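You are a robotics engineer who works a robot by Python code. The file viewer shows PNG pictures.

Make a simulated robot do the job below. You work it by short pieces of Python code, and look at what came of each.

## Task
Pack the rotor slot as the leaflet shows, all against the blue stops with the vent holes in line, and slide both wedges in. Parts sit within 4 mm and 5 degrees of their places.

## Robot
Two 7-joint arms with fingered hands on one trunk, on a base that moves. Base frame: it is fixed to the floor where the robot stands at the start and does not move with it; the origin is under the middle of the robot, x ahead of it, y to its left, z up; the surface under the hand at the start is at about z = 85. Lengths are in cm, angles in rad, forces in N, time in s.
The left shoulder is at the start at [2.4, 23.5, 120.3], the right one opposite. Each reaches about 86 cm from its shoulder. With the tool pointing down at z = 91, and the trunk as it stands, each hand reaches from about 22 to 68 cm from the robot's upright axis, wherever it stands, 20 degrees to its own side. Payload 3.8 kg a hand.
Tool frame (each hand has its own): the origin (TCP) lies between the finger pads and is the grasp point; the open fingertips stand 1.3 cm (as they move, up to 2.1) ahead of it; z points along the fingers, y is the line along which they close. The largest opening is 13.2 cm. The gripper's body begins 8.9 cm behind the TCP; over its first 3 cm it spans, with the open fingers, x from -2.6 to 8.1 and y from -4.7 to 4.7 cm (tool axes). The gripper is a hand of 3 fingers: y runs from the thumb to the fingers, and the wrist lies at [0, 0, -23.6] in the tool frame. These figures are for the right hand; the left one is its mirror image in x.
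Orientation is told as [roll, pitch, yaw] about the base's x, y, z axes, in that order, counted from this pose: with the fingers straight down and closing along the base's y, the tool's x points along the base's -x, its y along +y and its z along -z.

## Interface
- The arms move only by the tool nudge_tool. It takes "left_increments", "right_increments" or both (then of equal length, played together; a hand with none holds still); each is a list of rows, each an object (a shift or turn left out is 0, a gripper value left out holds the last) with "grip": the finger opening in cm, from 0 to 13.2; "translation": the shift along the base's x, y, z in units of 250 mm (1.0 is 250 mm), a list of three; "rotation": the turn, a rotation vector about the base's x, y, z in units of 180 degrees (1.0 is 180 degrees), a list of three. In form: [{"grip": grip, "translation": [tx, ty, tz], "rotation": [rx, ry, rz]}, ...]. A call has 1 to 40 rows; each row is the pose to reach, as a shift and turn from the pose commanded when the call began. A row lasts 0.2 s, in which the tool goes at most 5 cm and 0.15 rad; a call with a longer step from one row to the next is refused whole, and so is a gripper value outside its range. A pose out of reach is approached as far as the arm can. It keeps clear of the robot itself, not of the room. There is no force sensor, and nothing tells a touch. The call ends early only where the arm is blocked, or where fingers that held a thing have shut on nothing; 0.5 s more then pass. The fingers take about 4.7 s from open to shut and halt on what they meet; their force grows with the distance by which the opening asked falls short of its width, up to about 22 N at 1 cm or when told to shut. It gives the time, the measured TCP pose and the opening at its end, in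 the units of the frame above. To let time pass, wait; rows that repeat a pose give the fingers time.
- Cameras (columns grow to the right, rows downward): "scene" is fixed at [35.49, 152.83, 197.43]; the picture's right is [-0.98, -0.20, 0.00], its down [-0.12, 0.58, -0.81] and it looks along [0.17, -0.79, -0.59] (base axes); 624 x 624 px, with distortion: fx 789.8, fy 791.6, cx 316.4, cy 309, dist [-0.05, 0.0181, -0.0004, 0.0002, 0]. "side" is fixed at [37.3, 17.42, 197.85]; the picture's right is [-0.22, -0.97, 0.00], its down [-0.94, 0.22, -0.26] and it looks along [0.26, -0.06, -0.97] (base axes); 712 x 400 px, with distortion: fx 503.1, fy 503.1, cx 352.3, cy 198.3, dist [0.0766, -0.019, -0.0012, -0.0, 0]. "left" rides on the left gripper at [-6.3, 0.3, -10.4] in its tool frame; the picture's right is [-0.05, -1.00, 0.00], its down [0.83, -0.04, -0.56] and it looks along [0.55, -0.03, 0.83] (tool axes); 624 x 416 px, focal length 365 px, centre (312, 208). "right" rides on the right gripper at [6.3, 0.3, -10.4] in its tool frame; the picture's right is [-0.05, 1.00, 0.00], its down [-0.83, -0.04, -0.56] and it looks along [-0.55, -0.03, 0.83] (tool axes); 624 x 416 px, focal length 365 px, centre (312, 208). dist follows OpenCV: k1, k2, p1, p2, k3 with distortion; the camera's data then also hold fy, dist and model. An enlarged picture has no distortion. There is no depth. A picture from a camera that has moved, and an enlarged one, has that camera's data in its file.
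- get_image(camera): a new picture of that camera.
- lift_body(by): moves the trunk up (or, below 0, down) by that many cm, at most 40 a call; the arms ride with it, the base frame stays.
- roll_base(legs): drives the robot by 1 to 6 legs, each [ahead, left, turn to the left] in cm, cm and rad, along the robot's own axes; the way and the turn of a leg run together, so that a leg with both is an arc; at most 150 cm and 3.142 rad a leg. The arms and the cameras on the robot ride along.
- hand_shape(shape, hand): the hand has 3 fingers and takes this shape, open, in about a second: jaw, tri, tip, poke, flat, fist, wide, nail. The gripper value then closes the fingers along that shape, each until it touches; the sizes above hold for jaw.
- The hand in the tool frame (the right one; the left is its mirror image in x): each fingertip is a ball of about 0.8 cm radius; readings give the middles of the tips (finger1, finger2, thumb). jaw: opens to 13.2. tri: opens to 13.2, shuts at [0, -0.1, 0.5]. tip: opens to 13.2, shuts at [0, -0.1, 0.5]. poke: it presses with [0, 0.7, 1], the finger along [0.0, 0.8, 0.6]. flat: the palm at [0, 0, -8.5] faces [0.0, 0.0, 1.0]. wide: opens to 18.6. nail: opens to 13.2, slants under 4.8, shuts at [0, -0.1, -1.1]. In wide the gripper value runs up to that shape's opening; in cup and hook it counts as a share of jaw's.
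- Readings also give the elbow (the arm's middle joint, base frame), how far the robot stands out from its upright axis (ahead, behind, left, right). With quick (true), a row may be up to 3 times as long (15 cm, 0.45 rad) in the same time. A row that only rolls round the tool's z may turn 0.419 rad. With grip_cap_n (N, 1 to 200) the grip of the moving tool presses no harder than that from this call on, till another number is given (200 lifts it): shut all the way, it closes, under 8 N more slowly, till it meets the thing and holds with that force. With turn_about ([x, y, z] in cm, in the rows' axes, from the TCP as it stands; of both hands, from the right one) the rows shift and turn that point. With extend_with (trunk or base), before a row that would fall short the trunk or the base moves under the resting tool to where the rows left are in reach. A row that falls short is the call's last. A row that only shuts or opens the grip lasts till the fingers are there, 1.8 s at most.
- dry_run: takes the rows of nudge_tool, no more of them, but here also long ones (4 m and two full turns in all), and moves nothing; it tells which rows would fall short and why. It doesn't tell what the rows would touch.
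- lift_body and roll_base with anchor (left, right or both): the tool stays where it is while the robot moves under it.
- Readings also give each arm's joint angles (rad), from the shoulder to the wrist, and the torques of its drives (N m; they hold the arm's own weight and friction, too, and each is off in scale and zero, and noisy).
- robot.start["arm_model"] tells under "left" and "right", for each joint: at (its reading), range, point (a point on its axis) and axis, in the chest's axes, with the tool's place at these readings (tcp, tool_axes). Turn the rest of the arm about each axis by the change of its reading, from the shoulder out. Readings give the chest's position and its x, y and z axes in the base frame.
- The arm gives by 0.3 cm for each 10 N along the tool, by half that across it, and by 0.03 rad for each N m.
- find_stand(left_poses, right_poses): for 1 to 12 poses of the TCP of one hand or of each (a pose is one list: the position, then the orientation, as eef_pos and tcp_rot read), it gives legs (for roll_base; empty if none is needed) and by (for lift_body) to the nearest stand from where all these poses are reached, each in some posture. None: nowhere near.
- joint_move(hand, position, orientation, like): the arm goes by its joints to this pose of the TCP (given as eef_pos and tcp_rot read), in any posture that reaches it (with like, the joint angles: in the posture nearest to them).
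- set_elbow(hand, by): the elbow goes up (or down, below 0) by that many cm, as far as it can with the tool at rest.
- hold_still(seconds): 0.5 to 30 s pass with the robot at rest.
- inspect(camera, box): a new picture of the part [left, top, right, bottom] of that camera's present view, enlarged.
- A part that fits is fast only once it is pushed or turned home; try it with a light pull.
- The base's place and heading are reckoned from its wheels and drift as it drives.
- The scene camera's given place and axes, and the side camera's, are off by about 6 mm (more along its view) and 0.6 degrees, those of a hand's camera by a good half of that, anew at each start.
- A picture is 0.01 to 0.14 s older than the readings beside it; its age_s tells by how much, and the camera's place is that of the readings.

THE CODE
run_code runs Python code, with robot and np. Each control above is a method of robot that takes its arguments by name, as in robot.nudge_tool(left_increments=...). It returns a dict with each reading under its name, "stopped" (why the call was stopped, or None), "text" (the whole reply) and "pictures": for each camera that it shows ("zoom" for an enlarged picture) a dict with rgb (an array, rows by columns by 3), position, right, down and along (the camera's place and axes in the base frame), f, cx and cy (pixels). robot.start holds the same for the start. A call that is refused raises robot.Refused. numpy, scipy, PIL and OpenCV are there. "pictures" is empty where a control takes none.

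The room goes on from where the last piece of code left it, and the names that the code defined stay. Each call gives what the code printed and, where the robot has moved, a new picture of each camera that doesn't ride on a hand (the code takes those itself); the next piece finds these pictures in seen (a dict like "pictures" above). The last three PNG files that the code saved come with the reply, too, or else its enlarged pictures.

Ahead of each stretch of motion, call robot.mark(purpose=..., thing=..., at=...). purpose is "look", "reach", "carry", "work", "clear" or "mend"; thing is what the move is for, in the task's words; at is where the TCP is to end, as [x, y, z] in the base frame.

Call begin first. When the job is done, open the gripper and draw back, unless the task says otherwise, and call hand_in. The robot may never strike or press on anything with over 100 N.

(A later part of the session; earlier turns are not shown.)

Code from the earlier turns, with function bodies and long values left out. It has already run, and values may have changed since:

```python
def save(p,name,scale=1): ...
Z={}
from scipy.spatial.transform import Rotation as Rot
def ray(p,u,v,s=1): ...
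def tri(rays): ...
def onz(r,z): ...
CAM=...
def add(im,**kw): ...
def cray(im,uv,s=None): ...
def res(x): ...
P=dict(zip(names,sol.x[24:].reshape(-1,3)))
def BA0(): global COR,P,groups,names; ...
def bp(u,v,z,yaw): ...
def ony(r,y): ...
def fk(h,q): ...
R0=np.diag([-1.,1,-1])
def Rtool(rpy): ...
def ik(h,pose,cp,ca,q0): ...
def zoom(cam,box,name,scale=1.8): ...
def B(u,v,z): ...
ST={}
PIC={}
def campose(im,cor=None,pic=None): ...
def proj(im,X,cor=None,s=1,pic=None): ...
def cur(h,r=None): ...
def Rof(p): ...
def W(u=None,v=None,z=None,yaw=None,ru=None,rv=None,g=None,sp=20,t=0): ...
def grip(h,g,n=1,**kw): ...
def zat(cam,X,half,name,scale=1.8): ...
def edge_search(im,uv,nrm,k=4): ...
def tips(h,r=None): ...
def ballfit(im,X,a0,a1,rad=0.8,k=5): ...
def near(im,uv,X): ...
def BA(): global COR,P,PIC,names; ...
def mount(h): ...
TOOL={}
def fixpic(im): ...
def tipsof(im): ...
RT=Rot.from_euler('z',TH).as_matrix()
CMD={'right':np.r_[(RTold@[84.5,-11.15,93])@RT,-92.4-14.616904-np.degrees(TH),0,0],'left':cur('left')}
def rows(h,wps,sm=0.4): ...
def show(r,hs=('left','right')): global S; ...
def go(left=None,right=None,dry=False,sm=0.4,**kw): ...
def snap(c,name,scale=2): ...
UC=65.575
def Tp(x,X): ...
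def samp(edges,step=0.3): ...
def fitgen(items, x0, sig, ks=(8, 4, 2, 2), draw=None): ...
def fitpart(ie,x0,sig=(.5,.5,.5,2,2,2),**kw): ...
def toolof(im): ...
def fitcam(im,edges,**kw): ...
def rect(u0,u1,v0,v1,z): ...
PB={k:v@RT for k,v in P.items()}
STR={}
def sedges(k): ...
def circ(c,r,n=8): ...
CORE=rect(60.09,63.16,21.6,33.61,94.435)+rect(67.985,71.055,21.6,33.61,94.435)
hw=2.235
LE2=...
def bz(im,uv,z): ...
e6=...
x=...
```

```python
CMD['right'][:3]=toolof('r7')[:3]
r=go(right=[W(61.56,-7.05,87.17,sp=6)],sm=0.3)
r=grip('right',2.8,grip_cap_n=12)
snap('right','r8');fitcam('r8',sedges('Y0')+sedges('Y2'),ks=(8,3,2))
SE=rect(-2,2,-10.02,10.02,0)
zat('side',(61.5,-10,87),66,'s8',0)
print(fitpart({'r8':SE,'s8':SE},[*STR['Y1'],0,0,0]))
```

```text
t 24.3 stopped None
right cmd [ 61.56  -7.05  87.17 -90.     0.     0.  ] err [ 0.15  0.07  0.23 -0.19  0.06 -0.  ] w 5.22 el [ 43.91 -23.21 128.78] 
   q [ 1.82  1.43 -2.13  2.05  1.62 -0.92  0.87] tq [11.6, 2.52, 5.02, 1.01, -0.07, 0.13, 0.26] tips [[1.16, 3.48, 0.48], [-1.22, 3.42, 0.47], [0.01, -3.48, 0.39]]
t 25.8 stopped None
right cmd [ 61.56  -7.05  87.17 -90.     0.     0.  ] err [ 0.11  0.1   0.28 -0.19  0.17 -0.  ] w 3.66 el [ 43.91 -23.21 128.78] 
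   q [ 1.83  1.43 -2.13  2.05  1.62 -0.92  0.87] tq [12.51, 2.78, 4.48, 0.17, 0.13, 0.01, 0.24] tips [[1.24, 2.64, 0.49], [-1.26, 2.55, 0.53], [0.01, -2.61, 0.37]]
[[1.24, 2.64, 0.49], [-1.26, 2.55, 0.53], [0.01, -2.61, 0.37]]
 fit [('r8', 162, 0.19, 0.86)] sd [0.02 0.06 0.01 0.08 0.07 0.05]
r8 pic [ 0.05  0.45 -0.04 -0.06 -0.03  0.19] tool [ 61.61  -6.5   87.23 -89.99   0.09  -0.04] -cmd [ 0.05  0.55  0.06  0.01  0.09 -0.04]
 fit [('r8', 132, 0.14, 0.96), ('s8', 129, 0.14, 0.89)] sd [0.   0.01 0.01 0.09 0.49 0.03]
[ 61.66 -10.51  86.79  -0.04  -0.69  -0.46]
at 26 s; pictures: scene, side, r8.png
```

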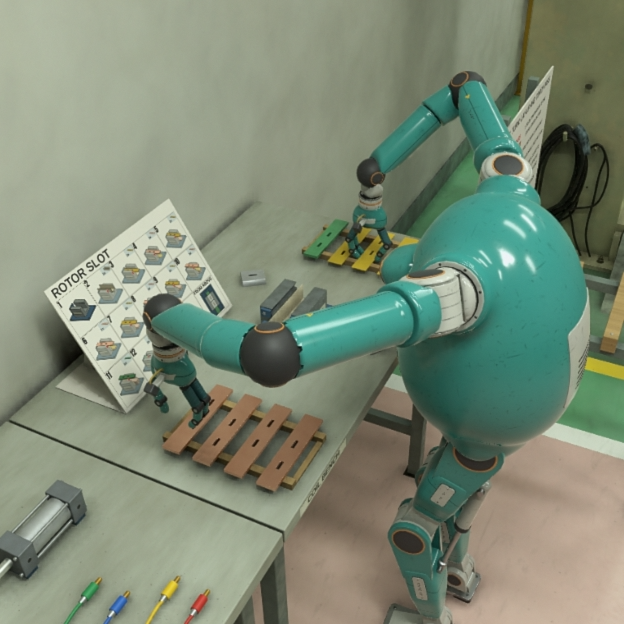

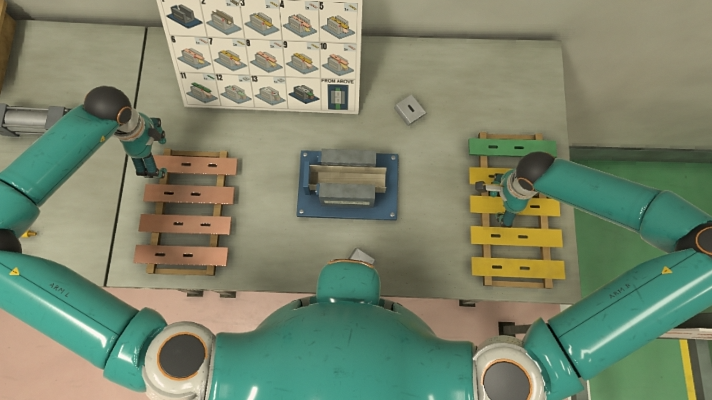

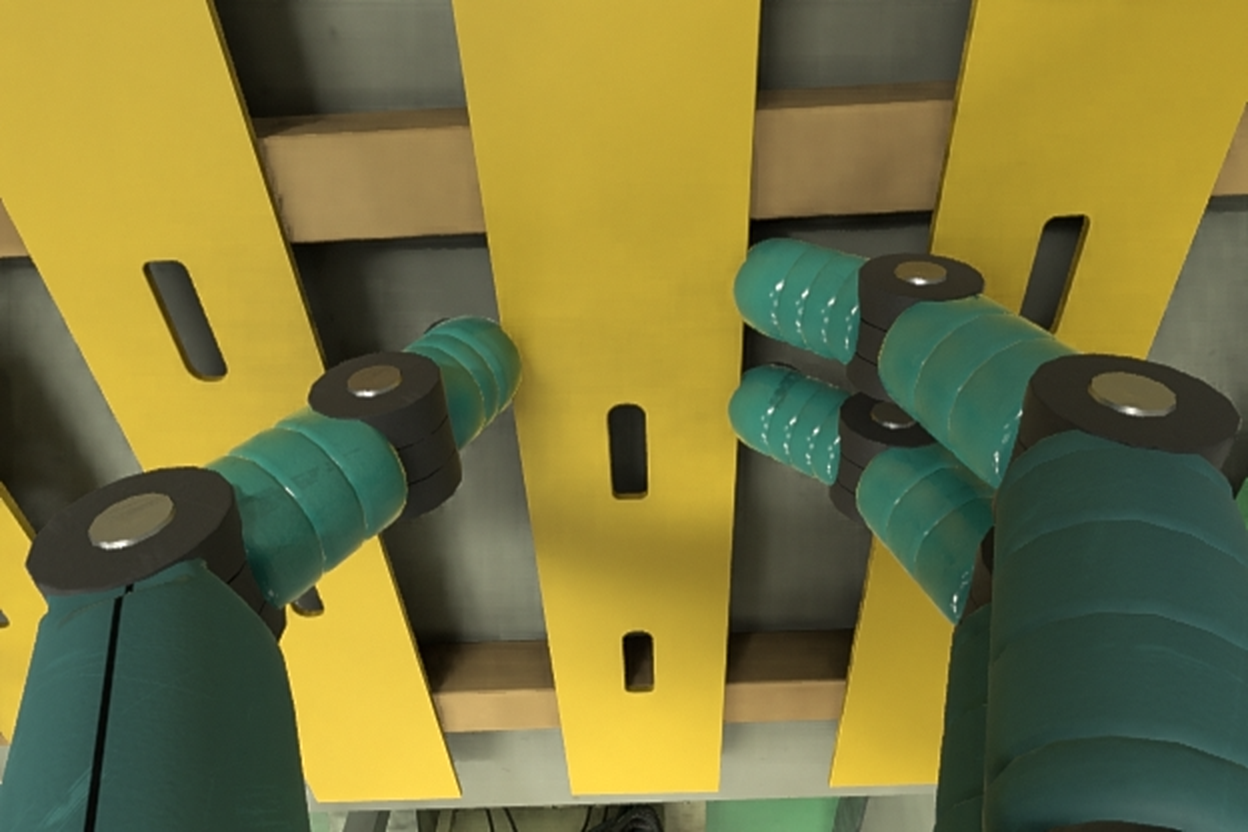

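```python
def hole(v,u=0,z=0): return [((u-.35,v-.85,z),(u-.35,v+.85,z)),((u+.35,v-.85,z),(u+.35,v+.85,z)),((u-.15,v-1.1,z),(u+.15,v-1.1,z)),((u-.15,v+1.1,z),(u+.15,v+1.1,z))]
def sedges(k):
    u,v,z=STR[k];s=-1 if k in('C0','C2','Y1') else 1
    return rect(u-2,u+2,v-10.02,v+10.02,z)+hole(v+s*4.51,u,z)+hole(v-s*1.5,u,z)
SE=rect(-2,2,-10.02,10.02,0)+hole(4.51)+hole(-1.5)
robot.mark(purpose='carry',thing='first yellow strip',at=B(65.5,17.0,89))
r=go(right=[W(z=90,sp=10),W(63.5,5,96.5,10),W(65.5,17.0,96.5,90.45),W(z=95.7,sp=5)],sm=0.6)
snap('right','r9');fitcam('r9',CORE,ks=(8,3,2),draw=True)
zat('side',(UC,22,94),70,'s9',0);zat('scene',(UC,22,95),52,'c9',0)
print(fitpart({'r9':SE,'s9':SE,'c9':SE},[65.5,20.45,95.3,-0.5,0,0],draw=True))
```

```text
t 31.7 stopped None
right cmd [65.5  17.   95.7  90.45  0.    0.  ] err [ 0.1  -0.04  0.14 -0.16  0.   -0.11] w 2.72 el [ 55.18  -9.   130.03] 
   q [ 1.9   0.89 -1.72  1.89  1.8  -1.19 -1.84] tq [15.28, 4.52, 5.59, -0.42, -0.04, 0.08, 0.3] tips [[1.18, 2.25, 0.51], [-1.21, 2.11, 0.5], [0.01, -2.34, 0.38]]
 fit [('r9', 193, 0.36, 0.73)] sd [0.05 0.03 0.04 0.12 0.17 0.09]
r9 pic [ 0.03  0.15  0.15 -0.34 -0.01 -0.01] tool [65.58 17.05 95.89 90.3  -0.31 -0.18] -cmd [ 0.08  0.05  0.19 -0.15 -0.31 -0.18]
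 fit [('r9', 72, 0.17, 0.64), ('s9', 15, 1.62, 0.13), ('c9', 51, 0.2, 0.78)] sd [0.01 0.05 0.02 0.17 0.54 0.11]
[65.36 20.61 95.49 -0.52  4.37 -0.1 ]
at 32 s; pictures: scene, side, ov_r9.png, ov_s9.png, ov_c9.png
```

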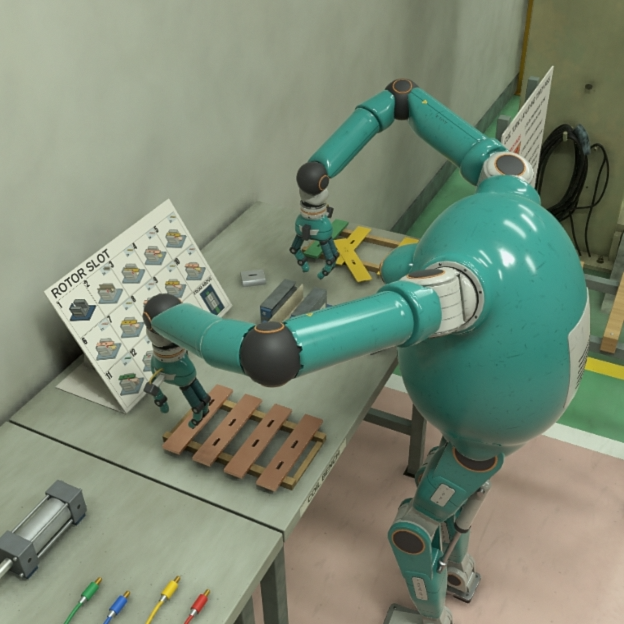

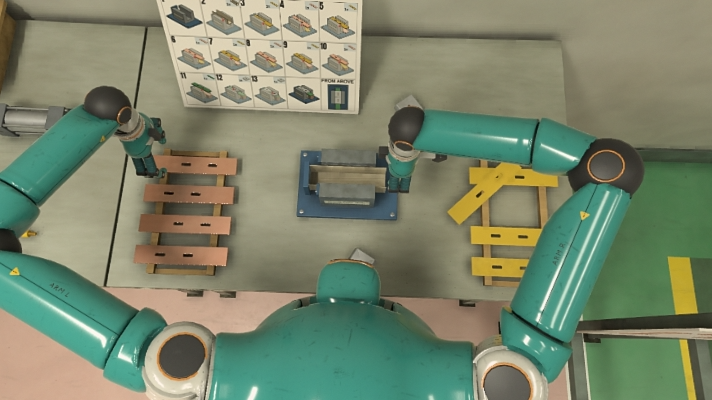

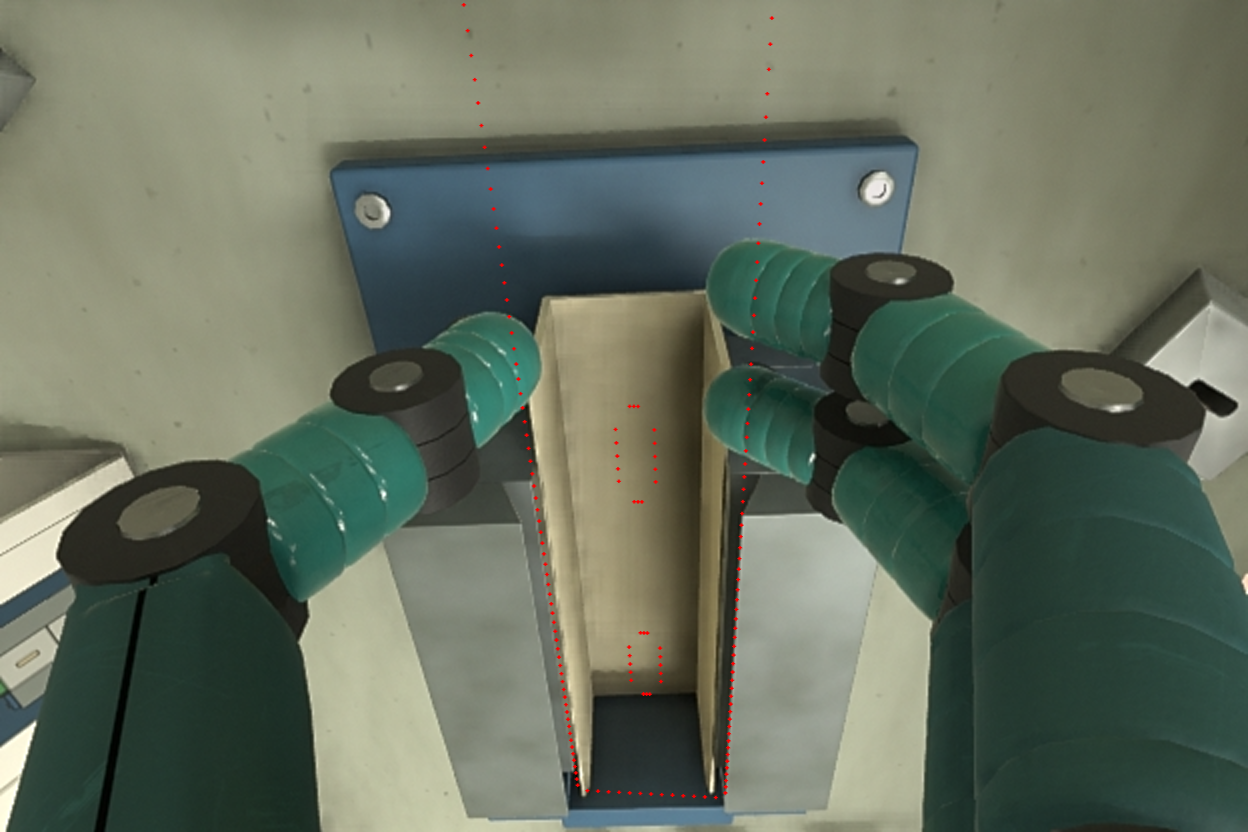

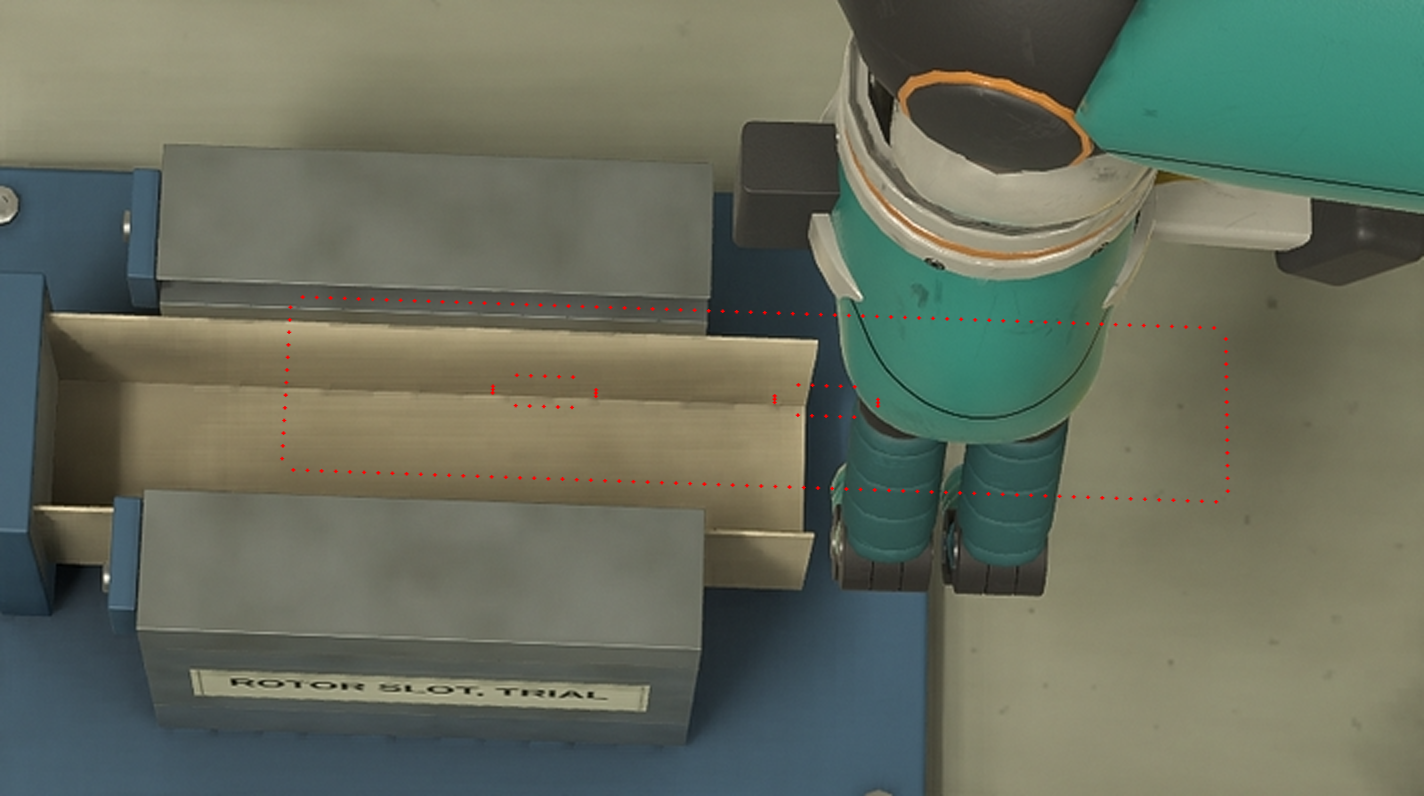

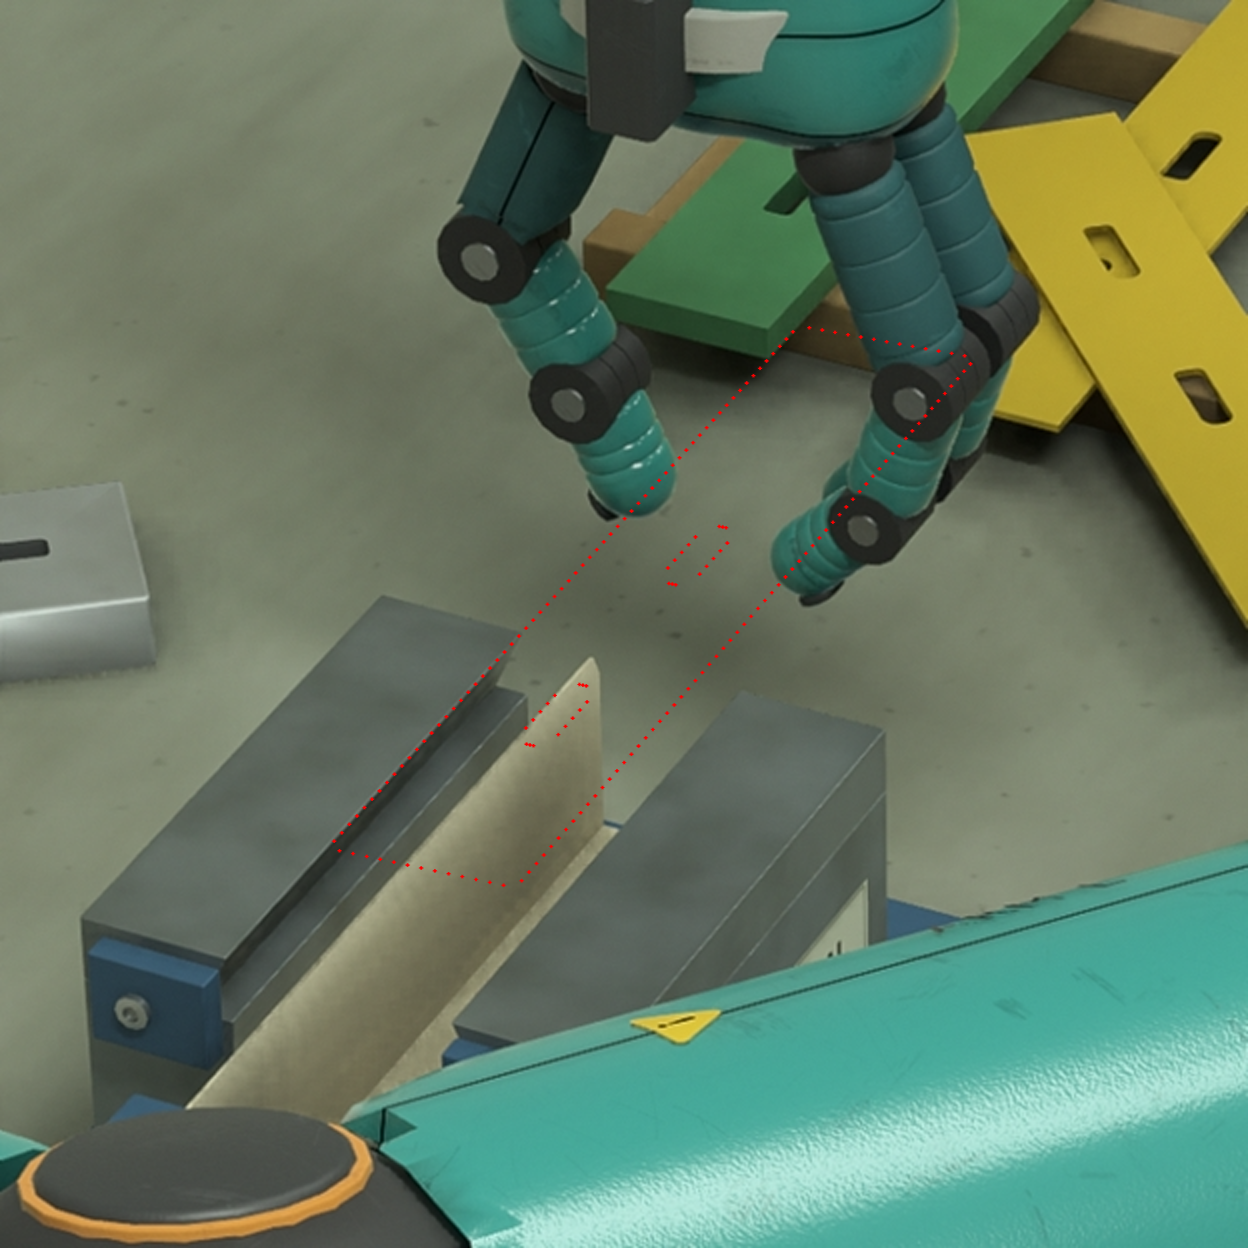

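```python
zat('side',(64,-6,87),75,'s10');zat('scene',(64,-4,87),52,'c10',1.6)
def hzoom(h,box,name,ref,scale=1.8):
    zoom(h,box,name,scale);ST[name]=ST[ref];TOOL[name]=TOOL[ref]
    for k in('position','right','down','along'): Z[name][k]=Z[ref][k]
    if ref in PIC: PIC[name]=PIC[ref]
hzoom('right',[180,105,450,285],'r9z','r9',2)
```

```text
at 32 s; pictures: s10.png, c10.png, r9z.png
```

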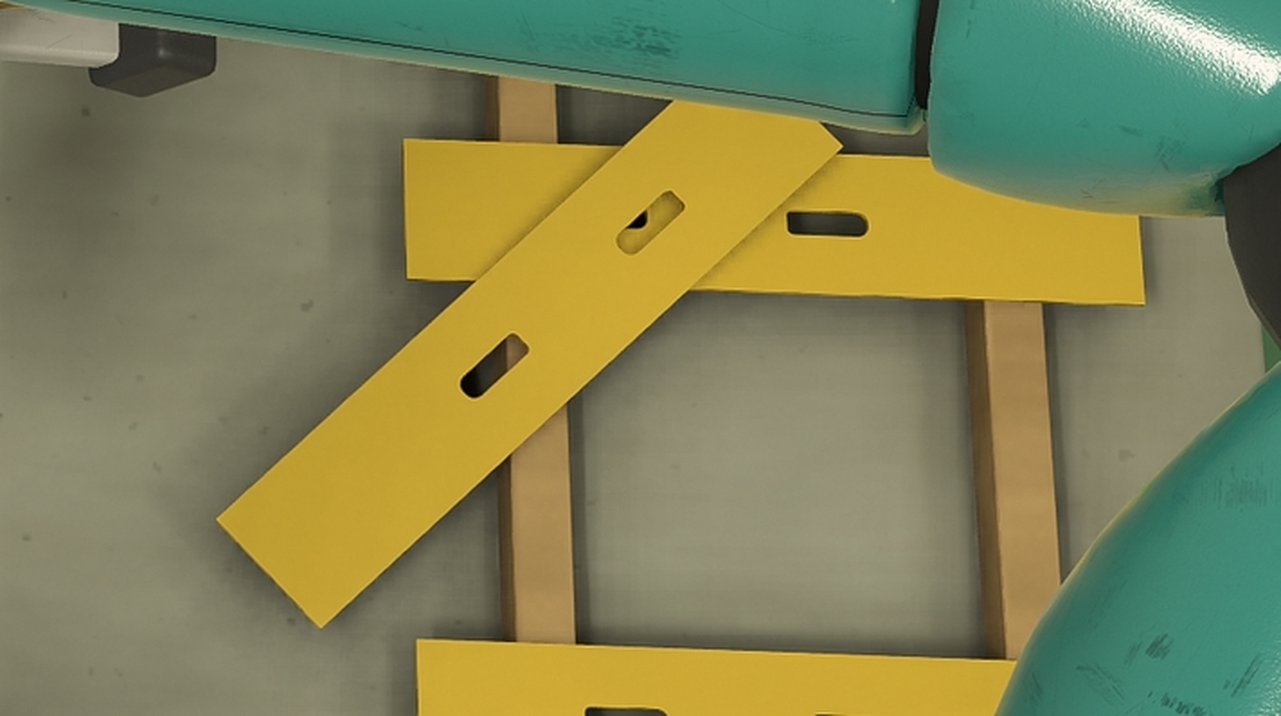

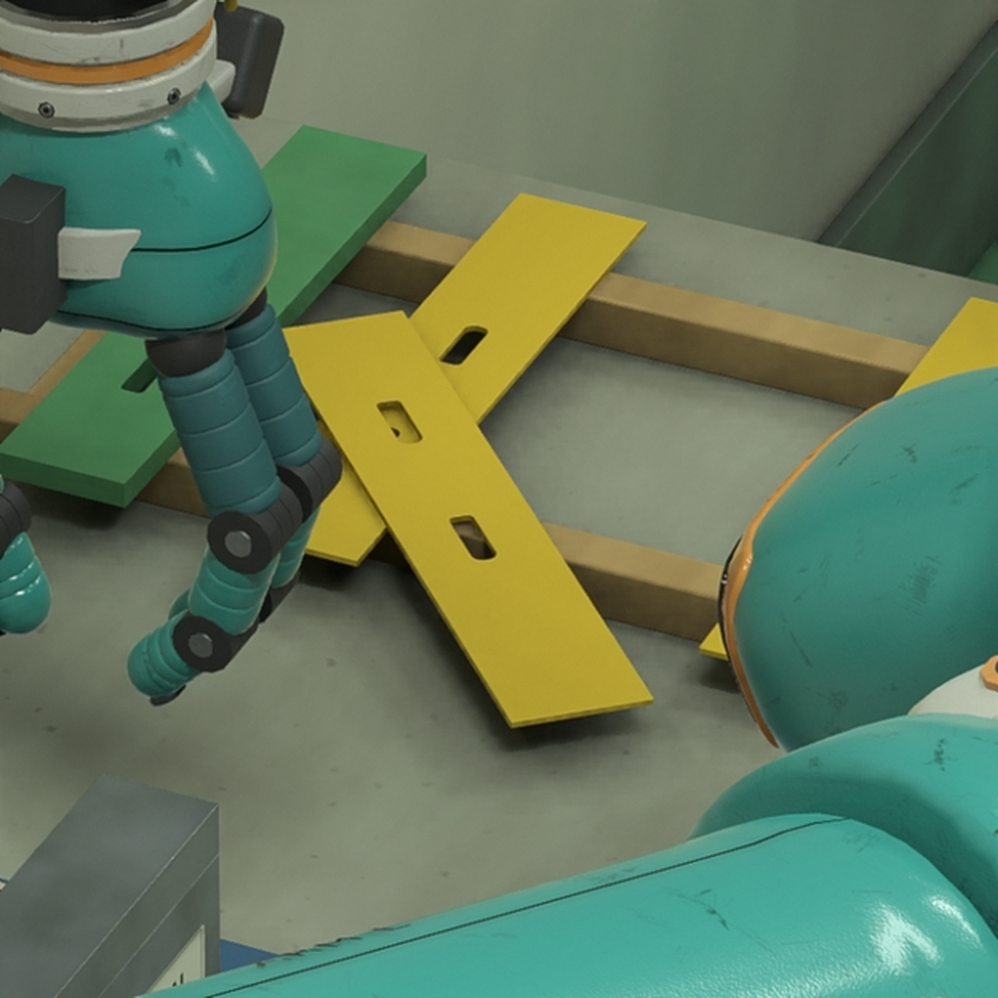

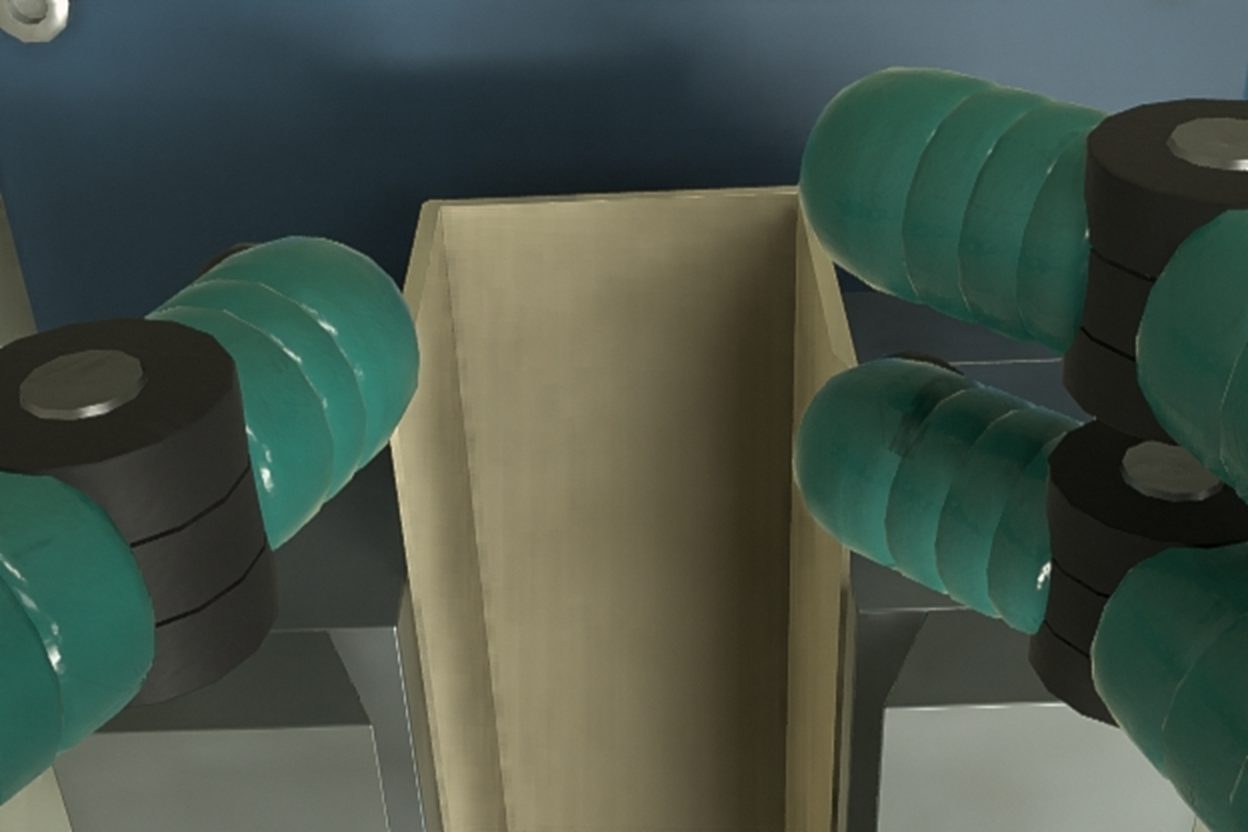

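```python
a=tri([cray('s10',(650,222)),cray('c10',(399,421))])[0]@RT;b=tri([cray('s10',(494,366)),cray('c10',(473,537))])[0]@RT
dv=(a-b)/np.linalg.norm(a-b);c=b+1.5*dv;ya=np.degrees(np.arctan2(-dv[0],dv[1]));print(a,b,c,ya)
def Tp(x,X): return (Rot.from_euler('yxz',[x[4],x[3],x[5]],degrees=True).apply(X)+x[:3])@RT.T
xY1=fitpart({'s10':SE,'c10':SE},[*c,1,0,ya]);print('Y1',xY1)
print('Y0',fitpart({'s10':SE,'c10':SE},[*STR['Y0'],0,0,0]),STR['Y0'])
PL=[((57.55,16.05,86.15),(73.6,16.05,86.15))]
CORE2=[((60.09,21.6,94.435),(60.09,33.6,94.435)),((71.055,21.6,94.435),(71.055,33.6,94.435)),((63.16,23,94.435),(63.16,33.6,94.435)),((67.985,23,94.435),(67.985,33.6,94.435))]+[((a_,v_,94.435),(b_,v_,94.435)) for v_ in(21.6,33.61) for a_,b_ in((60.09,63.16),(67.985,71.055))]
def fitcam(im,edges,pts=(),ks=(8,3,2),**kw):
    x0=np.zeros(6);sg=np.array((.15,.15,.15,.3,.3,.3));f=lambda x,X:proj(im,X@RT.T,None,1,{im:np.r_[x[:3],np.radians(x[3:])]})
    x=fitgen([(im,edges,f)],x0,sg,ks=ks,**kw)
    PIC[im]=np.r_[x[:3],np.radians(x[3:])];t=toolof(im);print(im,'pic',x,'tool',t,'-cmd',t-CMD[CAM[im]]);return t
SCR=circ(PB['sFR']-[0,0,.1],.5,6)+circ(PB['sNR']-[0,0,.1],.5,6)
t=fitcam('r9',CORE2+SCR,draw=True);PIC['r9z']=PIC['r9']
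print([proj('r9',P[k],None,2) for k in('sFR','sNR')])
T9=tipsof('r9')
th=tri([cray('r9z',ballfit('r9z',near('r9z',(302,352),T9[2]),-110,40,rad=.88,k=8)),cray('c9',ballfit('c9',near('c9',(317,238),T9[2]),-20,90,rad=.88))]);
f2=tri([cray('r9z',ballfit('r9z',near('r9z',(890,455),T9[1]),110,260,rad=.76,k=8)),cray('c9',ballfit('c9',near('c9',(403,279),T9[1]),110,230,rad=.76))]);
print('thumb',th[0]@RT,th[1],th[0]@RT-t[:3],'f2',f2[0]@RT,f2[1],f2[0]@RT-t[:3])
t4=toolof('r4')
for a,b in[((335,202),(745,288)),((362,172.5),(739,409))]:
    X,e_=tri([cray('c4',a),cray('r4',b)]);print(X@RT-t4[:3],e_)
o,d=cray('r4',(499,365));o=o@RT;d=d@RT;print(o+d*((65.4-2.09-o[0])/d[0])-t4[:3],o+d*((t4[1]-o[1])/d[1])-t4[:3])
PIC.pop('r8');fitcam('r8',sedges('Y0')+sedges('Y2'),ks=(4,3,2))
```

```text
[68.33 -7.06 87.1 ] [64.14 -2.73 86.91] [65.18 -3.81 86.96] -135.91616598718778
 fit [('s10', 175, 0.12, 0.98), ('c10', 180, 0.1, 0.9)] sd [0.01 0.01 0.01 0.08 0.24 0.04]
Y1 [  65.17   -3.81   86.91    1.87    1.39 -136.03]
 fit [('s10', 118, 0.15, 0.96), ('c10', 124, 0.36, 0.72)] sd [0.01 0.01 0.02 0.08 0.32 0.06]
Y0 [ 68.56 -10.48  86.83  -0.02  -0.75   0.06] [ 68.58 -10.46  86.8 ]
 fit [('r9', 218, 0.49, 0.73)] sd [0.05 0.03 0.03 0.11 0.14 0.09]
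r9 pic [ 0.05  0.13  0.08 -0.1  -0.03  0.01] tool [65.6  17.08 95.84 90.33 -0.08 -0.13] -cmd [ 0.1   0.08  0.14 -0.12 -0.08 -0.13]
[array([371.2 , 211.75]), array([876.92, 189.78])]
r9z [0.   0.01 0.86] 30 0.46
c9 [-0.06 -0.06  0.86] 30 0.14
r9z [0.02 0.03 0.78] 25 0.63
c9 [ 0.04 -0.04  0.74] 30 0.07
thumb [67.79 17.07 95.51] [np.float64(0.04523693279006561), np.float64(0.04523693279006551)] [ 2.19 -0.01 -0.32] f2 [63.38 18.18 95.47] [np.float64(0.0035457977970720636), np.float64(0.003545797797094352)] [-2.22  1.11 -0.36]
[ 2.11  1.17 -0.42] [np.float64(0.009261830270497998), np.float64(0.009261830270496613)]
[ 2.1  -1.13 -0.38] [np.float64(0.009272103901430776), np.float64(0.00927210390144641)]
[-2.07 -0.15 -0.59] [-2.01  0.   -0.33]
 fit [('r8', 209, 0.14, 0.85)] sd [0.02 0.02 0.01 0.05 0.07 0.04]
r8 pic [-0.06  0.04 -0.04 -0.15 -0.02  0.21] tool [ 61.61  -6.94  87.23 -89.97   0.    -0.06] -cmd [  -3.89  -23.94   -8.47 -180.42    0.     -0.06]
at 32 s; pictures: ov_r9.png
```

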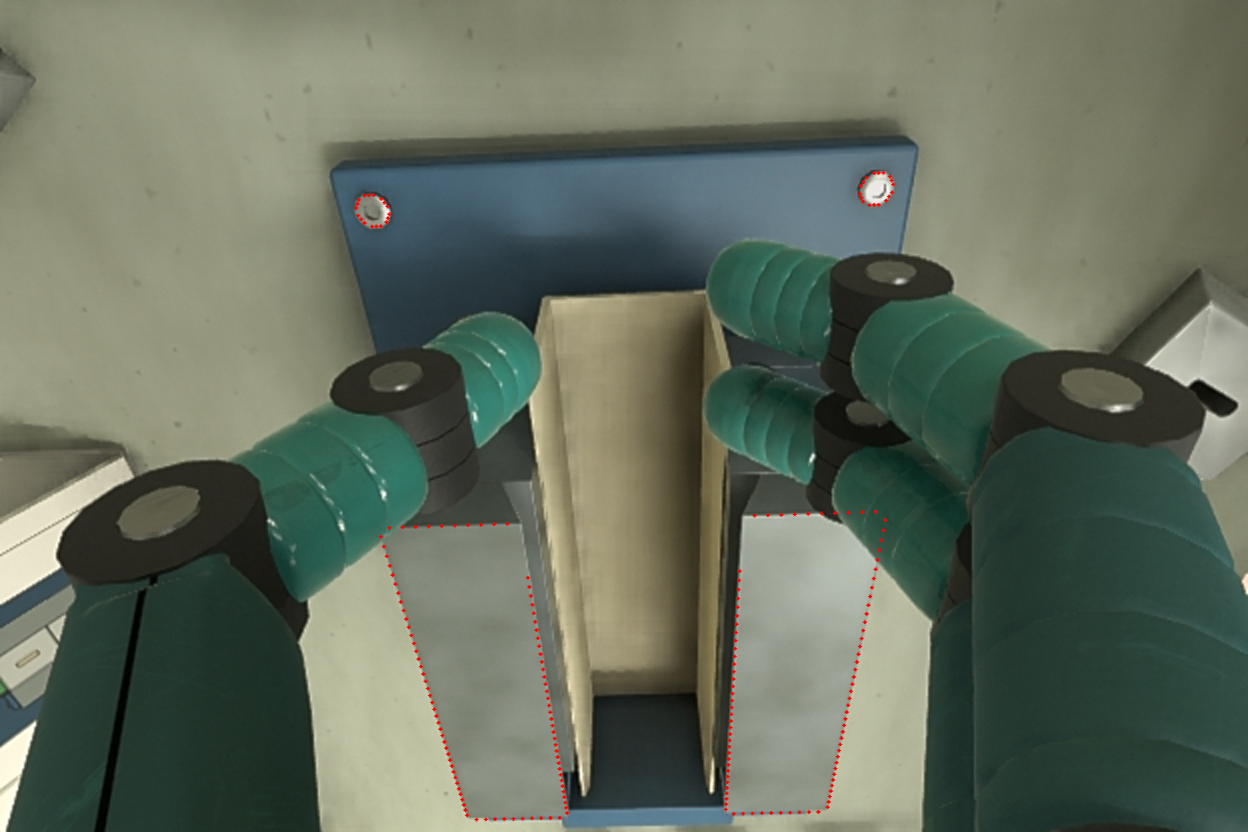

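```python
CMD['right'][:3]+=[0.07,0.09,0.08]
def Rpart(x): return Rot.from_euler('yxz',[x[4],x[3],x[5]],degrees=True).as_matrix()
def gpose(x,d,dz,yaw,tilt=0):
    R=Rpart(x);p=x[:3]+R@np.array([0,-d,dz]);Rh=R@Rot.from_euler('zx',[yaw,tilt],degrees=True).as_matrix()
    return np.r_[p,np.degrees(Rot.from_matrix(Rh).as_euler('zxy'))]
g=gpose(xY1,5.5,0.22,90.4,-1.0);print(g)
robot.mark(purpose='mend',thing='first yellow strip',at=B(*g[:3]))
r=go(right=[W(63,6,93,0,g=4.9),W(g[0],g[1],91,*g[3:]),W(z=g[2]+1.7,sp=8)],sm=0.5)
snap('right','r11');
def pedges(x,E): return [tuple(Tp(x,np.array([a,b],float))@RT) for a,b in E]
t=fitcam('r11',pedges(xY1,SE)+sedges('Y2')+sedges('G')+sedges('Y0'),draw=True)
```

```text
[ 61.34   0.15  86.95 -45.6    0.34  -1.61]
t 36.3 stopped None
right cmd [ 61.34   0.15  88.65 -45.6    0.34  -1.61] err [ 0.07 -0.01  0.01 -0.01 -0.19 -0.09] w 4.84 el [ 47.33 -20.43 129.35] 
   q [ 1.86  1.31 -2.06  2.15  1.56 -0.95  0.35] tq [12.53, 2.46, 4.83, 0.45, -0.06, 0.09, 0.21] tips [[1.17, 3.22, 0.49], [-1.23, 3.14, 0.52], [-0.02, -3.5, 0.33]]
 fit [('r11', 450, 0.18, 0.95)] sd [0.02 0.02 0.02 0.07 0.05 0.03]
r11 pic [-0.13 -0.05  0.01 -0.09 -0.14  0.2 ] tool [ 61.35   0.06  88.62 -45.37   0.09  -1.8 ] -cmd [ 0.01 -0.09 -0.03  0.22 -0.25 -0.19]
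at 36 s; pictures: scene, side, r11.png, ov_r11.png
```

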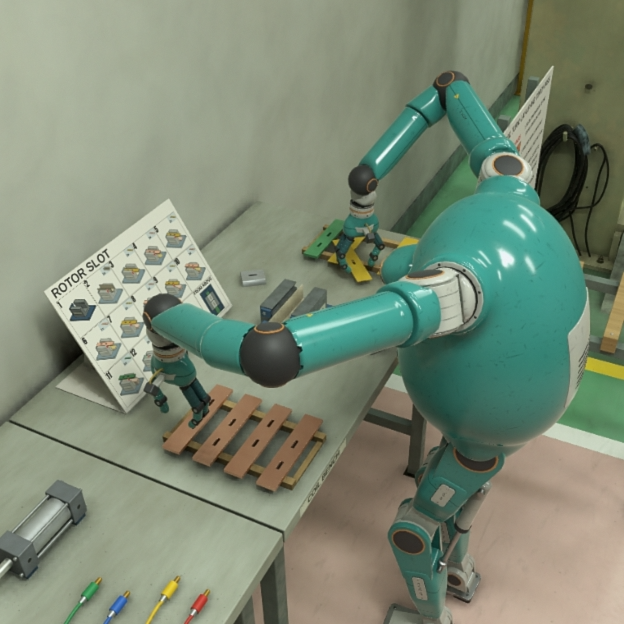

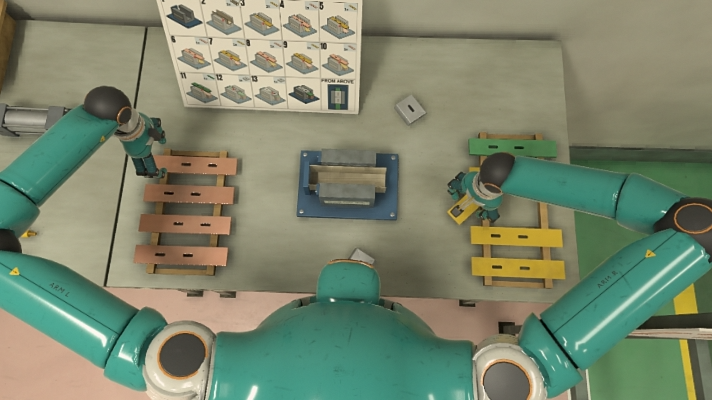

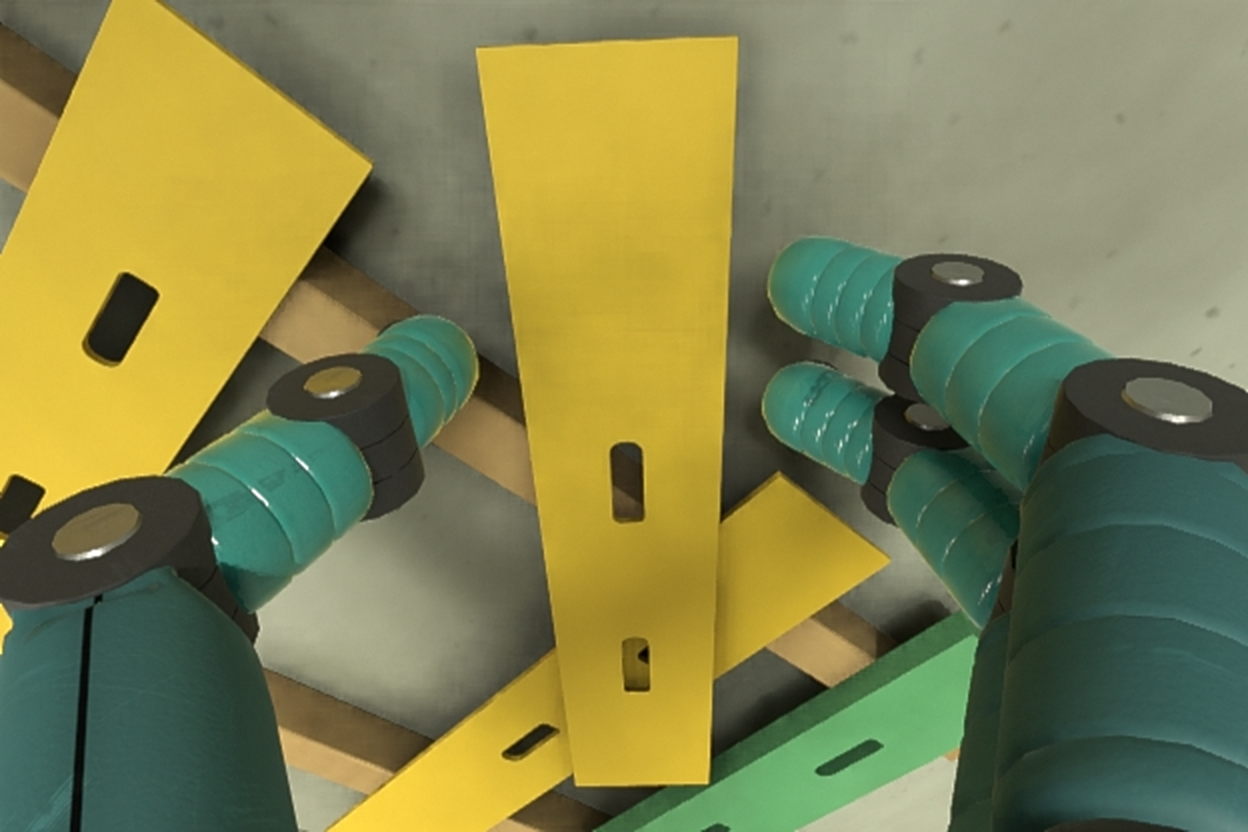

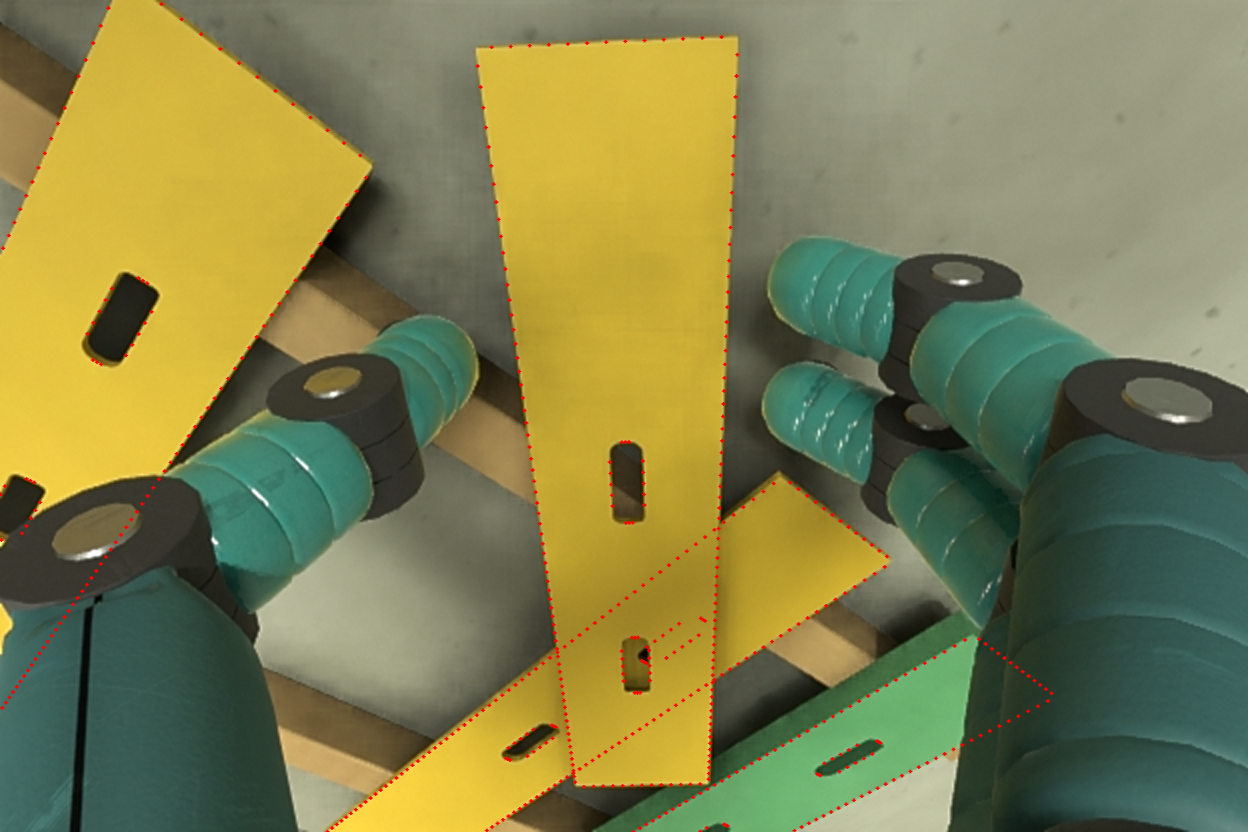

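```python
BZ={'right':[0.40,0.37,0.33],'left':[0.5,0.47,0.4]}
def rel(im,x0,extra={},ks=(6,3,2),**kw):
    h=CAM[im];PIC.setdefault(im,np.zeros(6));t=toolof(im)
    x=fitpart({im:SE,**extra},x0,ks=ks,**kw)
    ft=np.array(ST[im][h+'_fingertips']);ft[:,2]=BZ[h]
    b=(t[:3]+ft@(Rof(t)@R0).T-x[:3])@Rpart(x)
    print('part',x,'balls in part frame',*b,'rel rot',np.degrees(Rot.from_matrix(Rpart(x).T@Rof(t)).as_euler('zxy')));return x
CMD['right'][:3]=t[:3]
r=go(right=[W(g[0]+.03,g[1]+.15,g[2]-0.03,sp=5)],sm=0.3)
snap('right','r12',0);t=fitcam('r12',sedges('Y2')+sedges('G')+sedges('Y0')+pedges(xY1,SE),ks=(5,3,2));x=rel('r12',xY1,draw=True)
```

```text
t 37.4 stopped None
right cmd [ 61.37   0.3   86.92 -45.6    0.34  -1.61] err [ 0.08 -0.05 -0.07  0.05 -0.23  0.03] w 4.84 el [ 48.49 -20.43 128.33] 
   q [ 1.81  1.28 -2.06  2.14  1.51 -0.92  0.38] tq [12.52, 2.97, 4.64, 0.67, -0.06, 0.07, 0.24] tips [[1.17, 3.22, 0.49], [-1.23, 3.14, 0.52], [-0.02, -3.5, 0.33]]
 fit [('r12', 313, 0.15, 0.96)] sd [0.02 0.02 0.02 0.1  0.07 0.03]
r12 pic [-0.18  0.03 -0.08 -0.15 -0.25  0.23] tool [ 61.33   0.32  86.76 -45.28   0.04  -1.85] -cmd [-0.04  0.03 -0.16  0.31 -0.3  -0.24]
 fit [('r12', 167, 0.09, 1.0)] sd [0.01 0.01 0.01 0.15 1.14 0.04]
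part [  65.16   -3.8    86.92    1.87    1.51 -136.02] balls in part frame [-3.32 -6.84 -0.38] [-3.27 -4.44 -0.37] [ 3.39 -5.57 -0.3 ] rel rot [90.71 -0.62 -0.15]
at 37 s; pictures: scene, side, ov_r12.png
```

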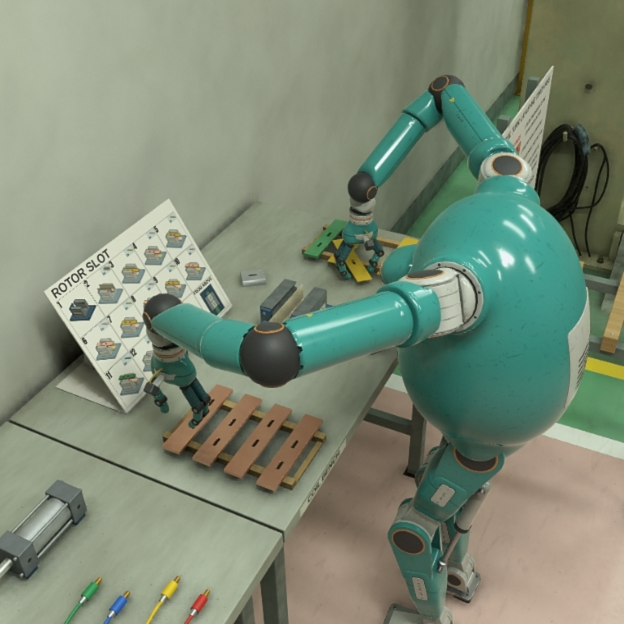

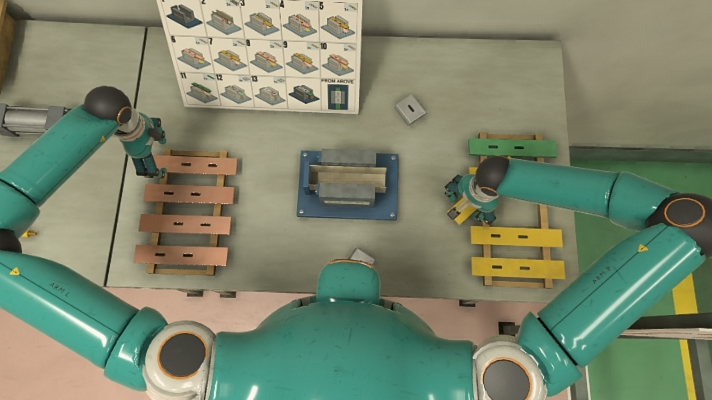

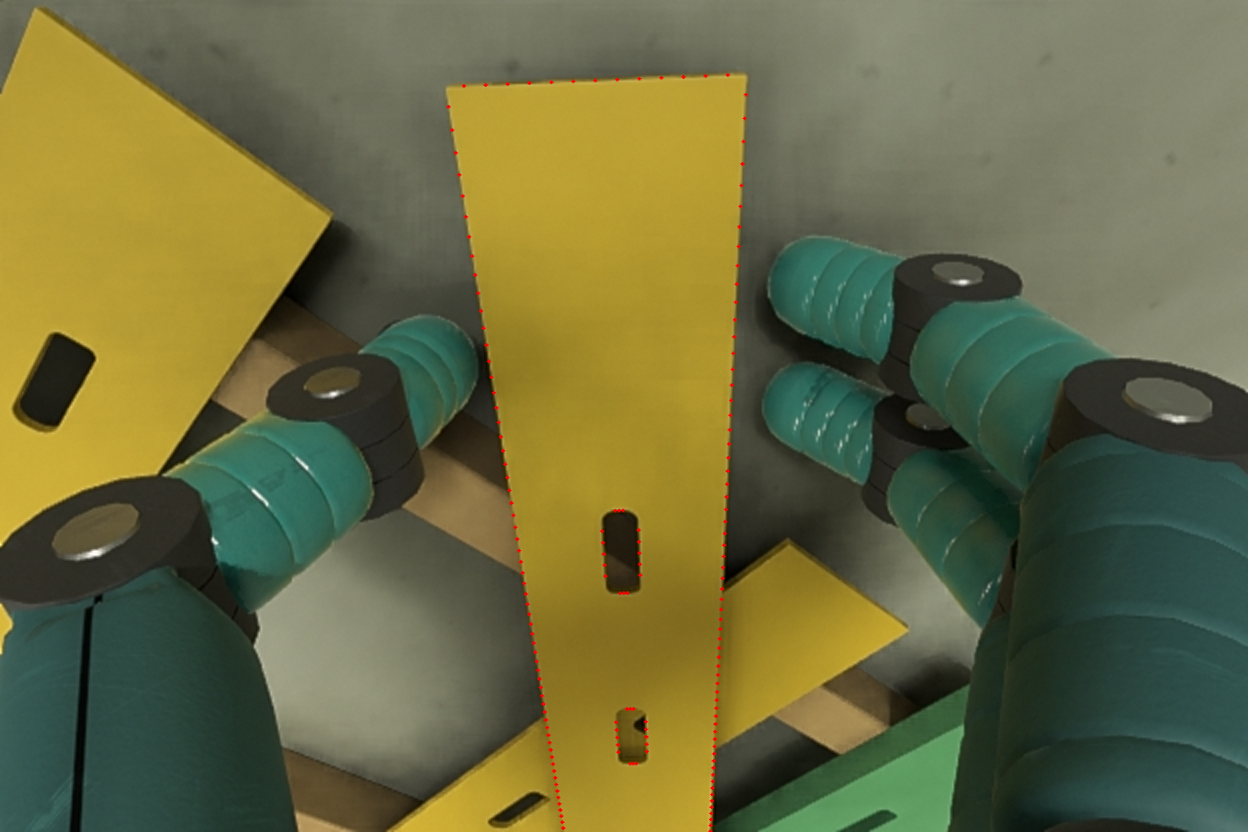

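```python
r=go(right=[W(z=CMD['right'][2]+0.2,ru=1.3,rv=-1.55,t=0.15)],sm=0.05)
snap('right','r13',0);t=fitcam('r13',sedges('Y2')+sedges('G')+sedges('Y0')+pedges(xY1,SE),ks=(5,3,2));x=rel('r13',xY1)
```

```text
t 37.9 stopped None
right cmd [ 61.37   0.3   87.12 -45.6    1.3   -1.55] err [ 0.08  0.04 -0.    0.08  0.02 -0.12] w 4.84 el [ 47.59 -20.28 128.24] 
   q [ 1.81  1.3  -2.06  2.14  1.53 -0.91  0.36] tq [12.41, 3.36, 4.52, 0.23, 0.06, 0.14, 0.21] tips [[1.17, 3.22, 0.49], [-1.23, 3.14, 0.52], [-0.02, -3.5, 0.33]]
 fit [('r13', 326, 0.17, 0.97)] sd [0.02 0.02 0.02 0.1  0.07 0.03]
r13 pic [-0.13 -0.01 -0.02 -0.21 -0.22  0.21] tool [ 61.33   0.37  87.09 -45.29   1.21  -1.91] -cmd [-0.04  0.07 -0.03  0.31 -0.09 -0.36]
 fit [('r13', 168, 0.12, 1.0)] sd [0.01 0.01 0.02 0.16 1.25 0.04]
part [  65.16   -3.8    86.92    1.84    1.43 -136.02] balls in part frame [-3.36 -6.87  0.01] [-3.31 -4.47 -0.01] [ 3.35 -5.6  -0.04] rel rot [90.69 -1.38  0.79]
at 38 s; pictures: scene, side
```

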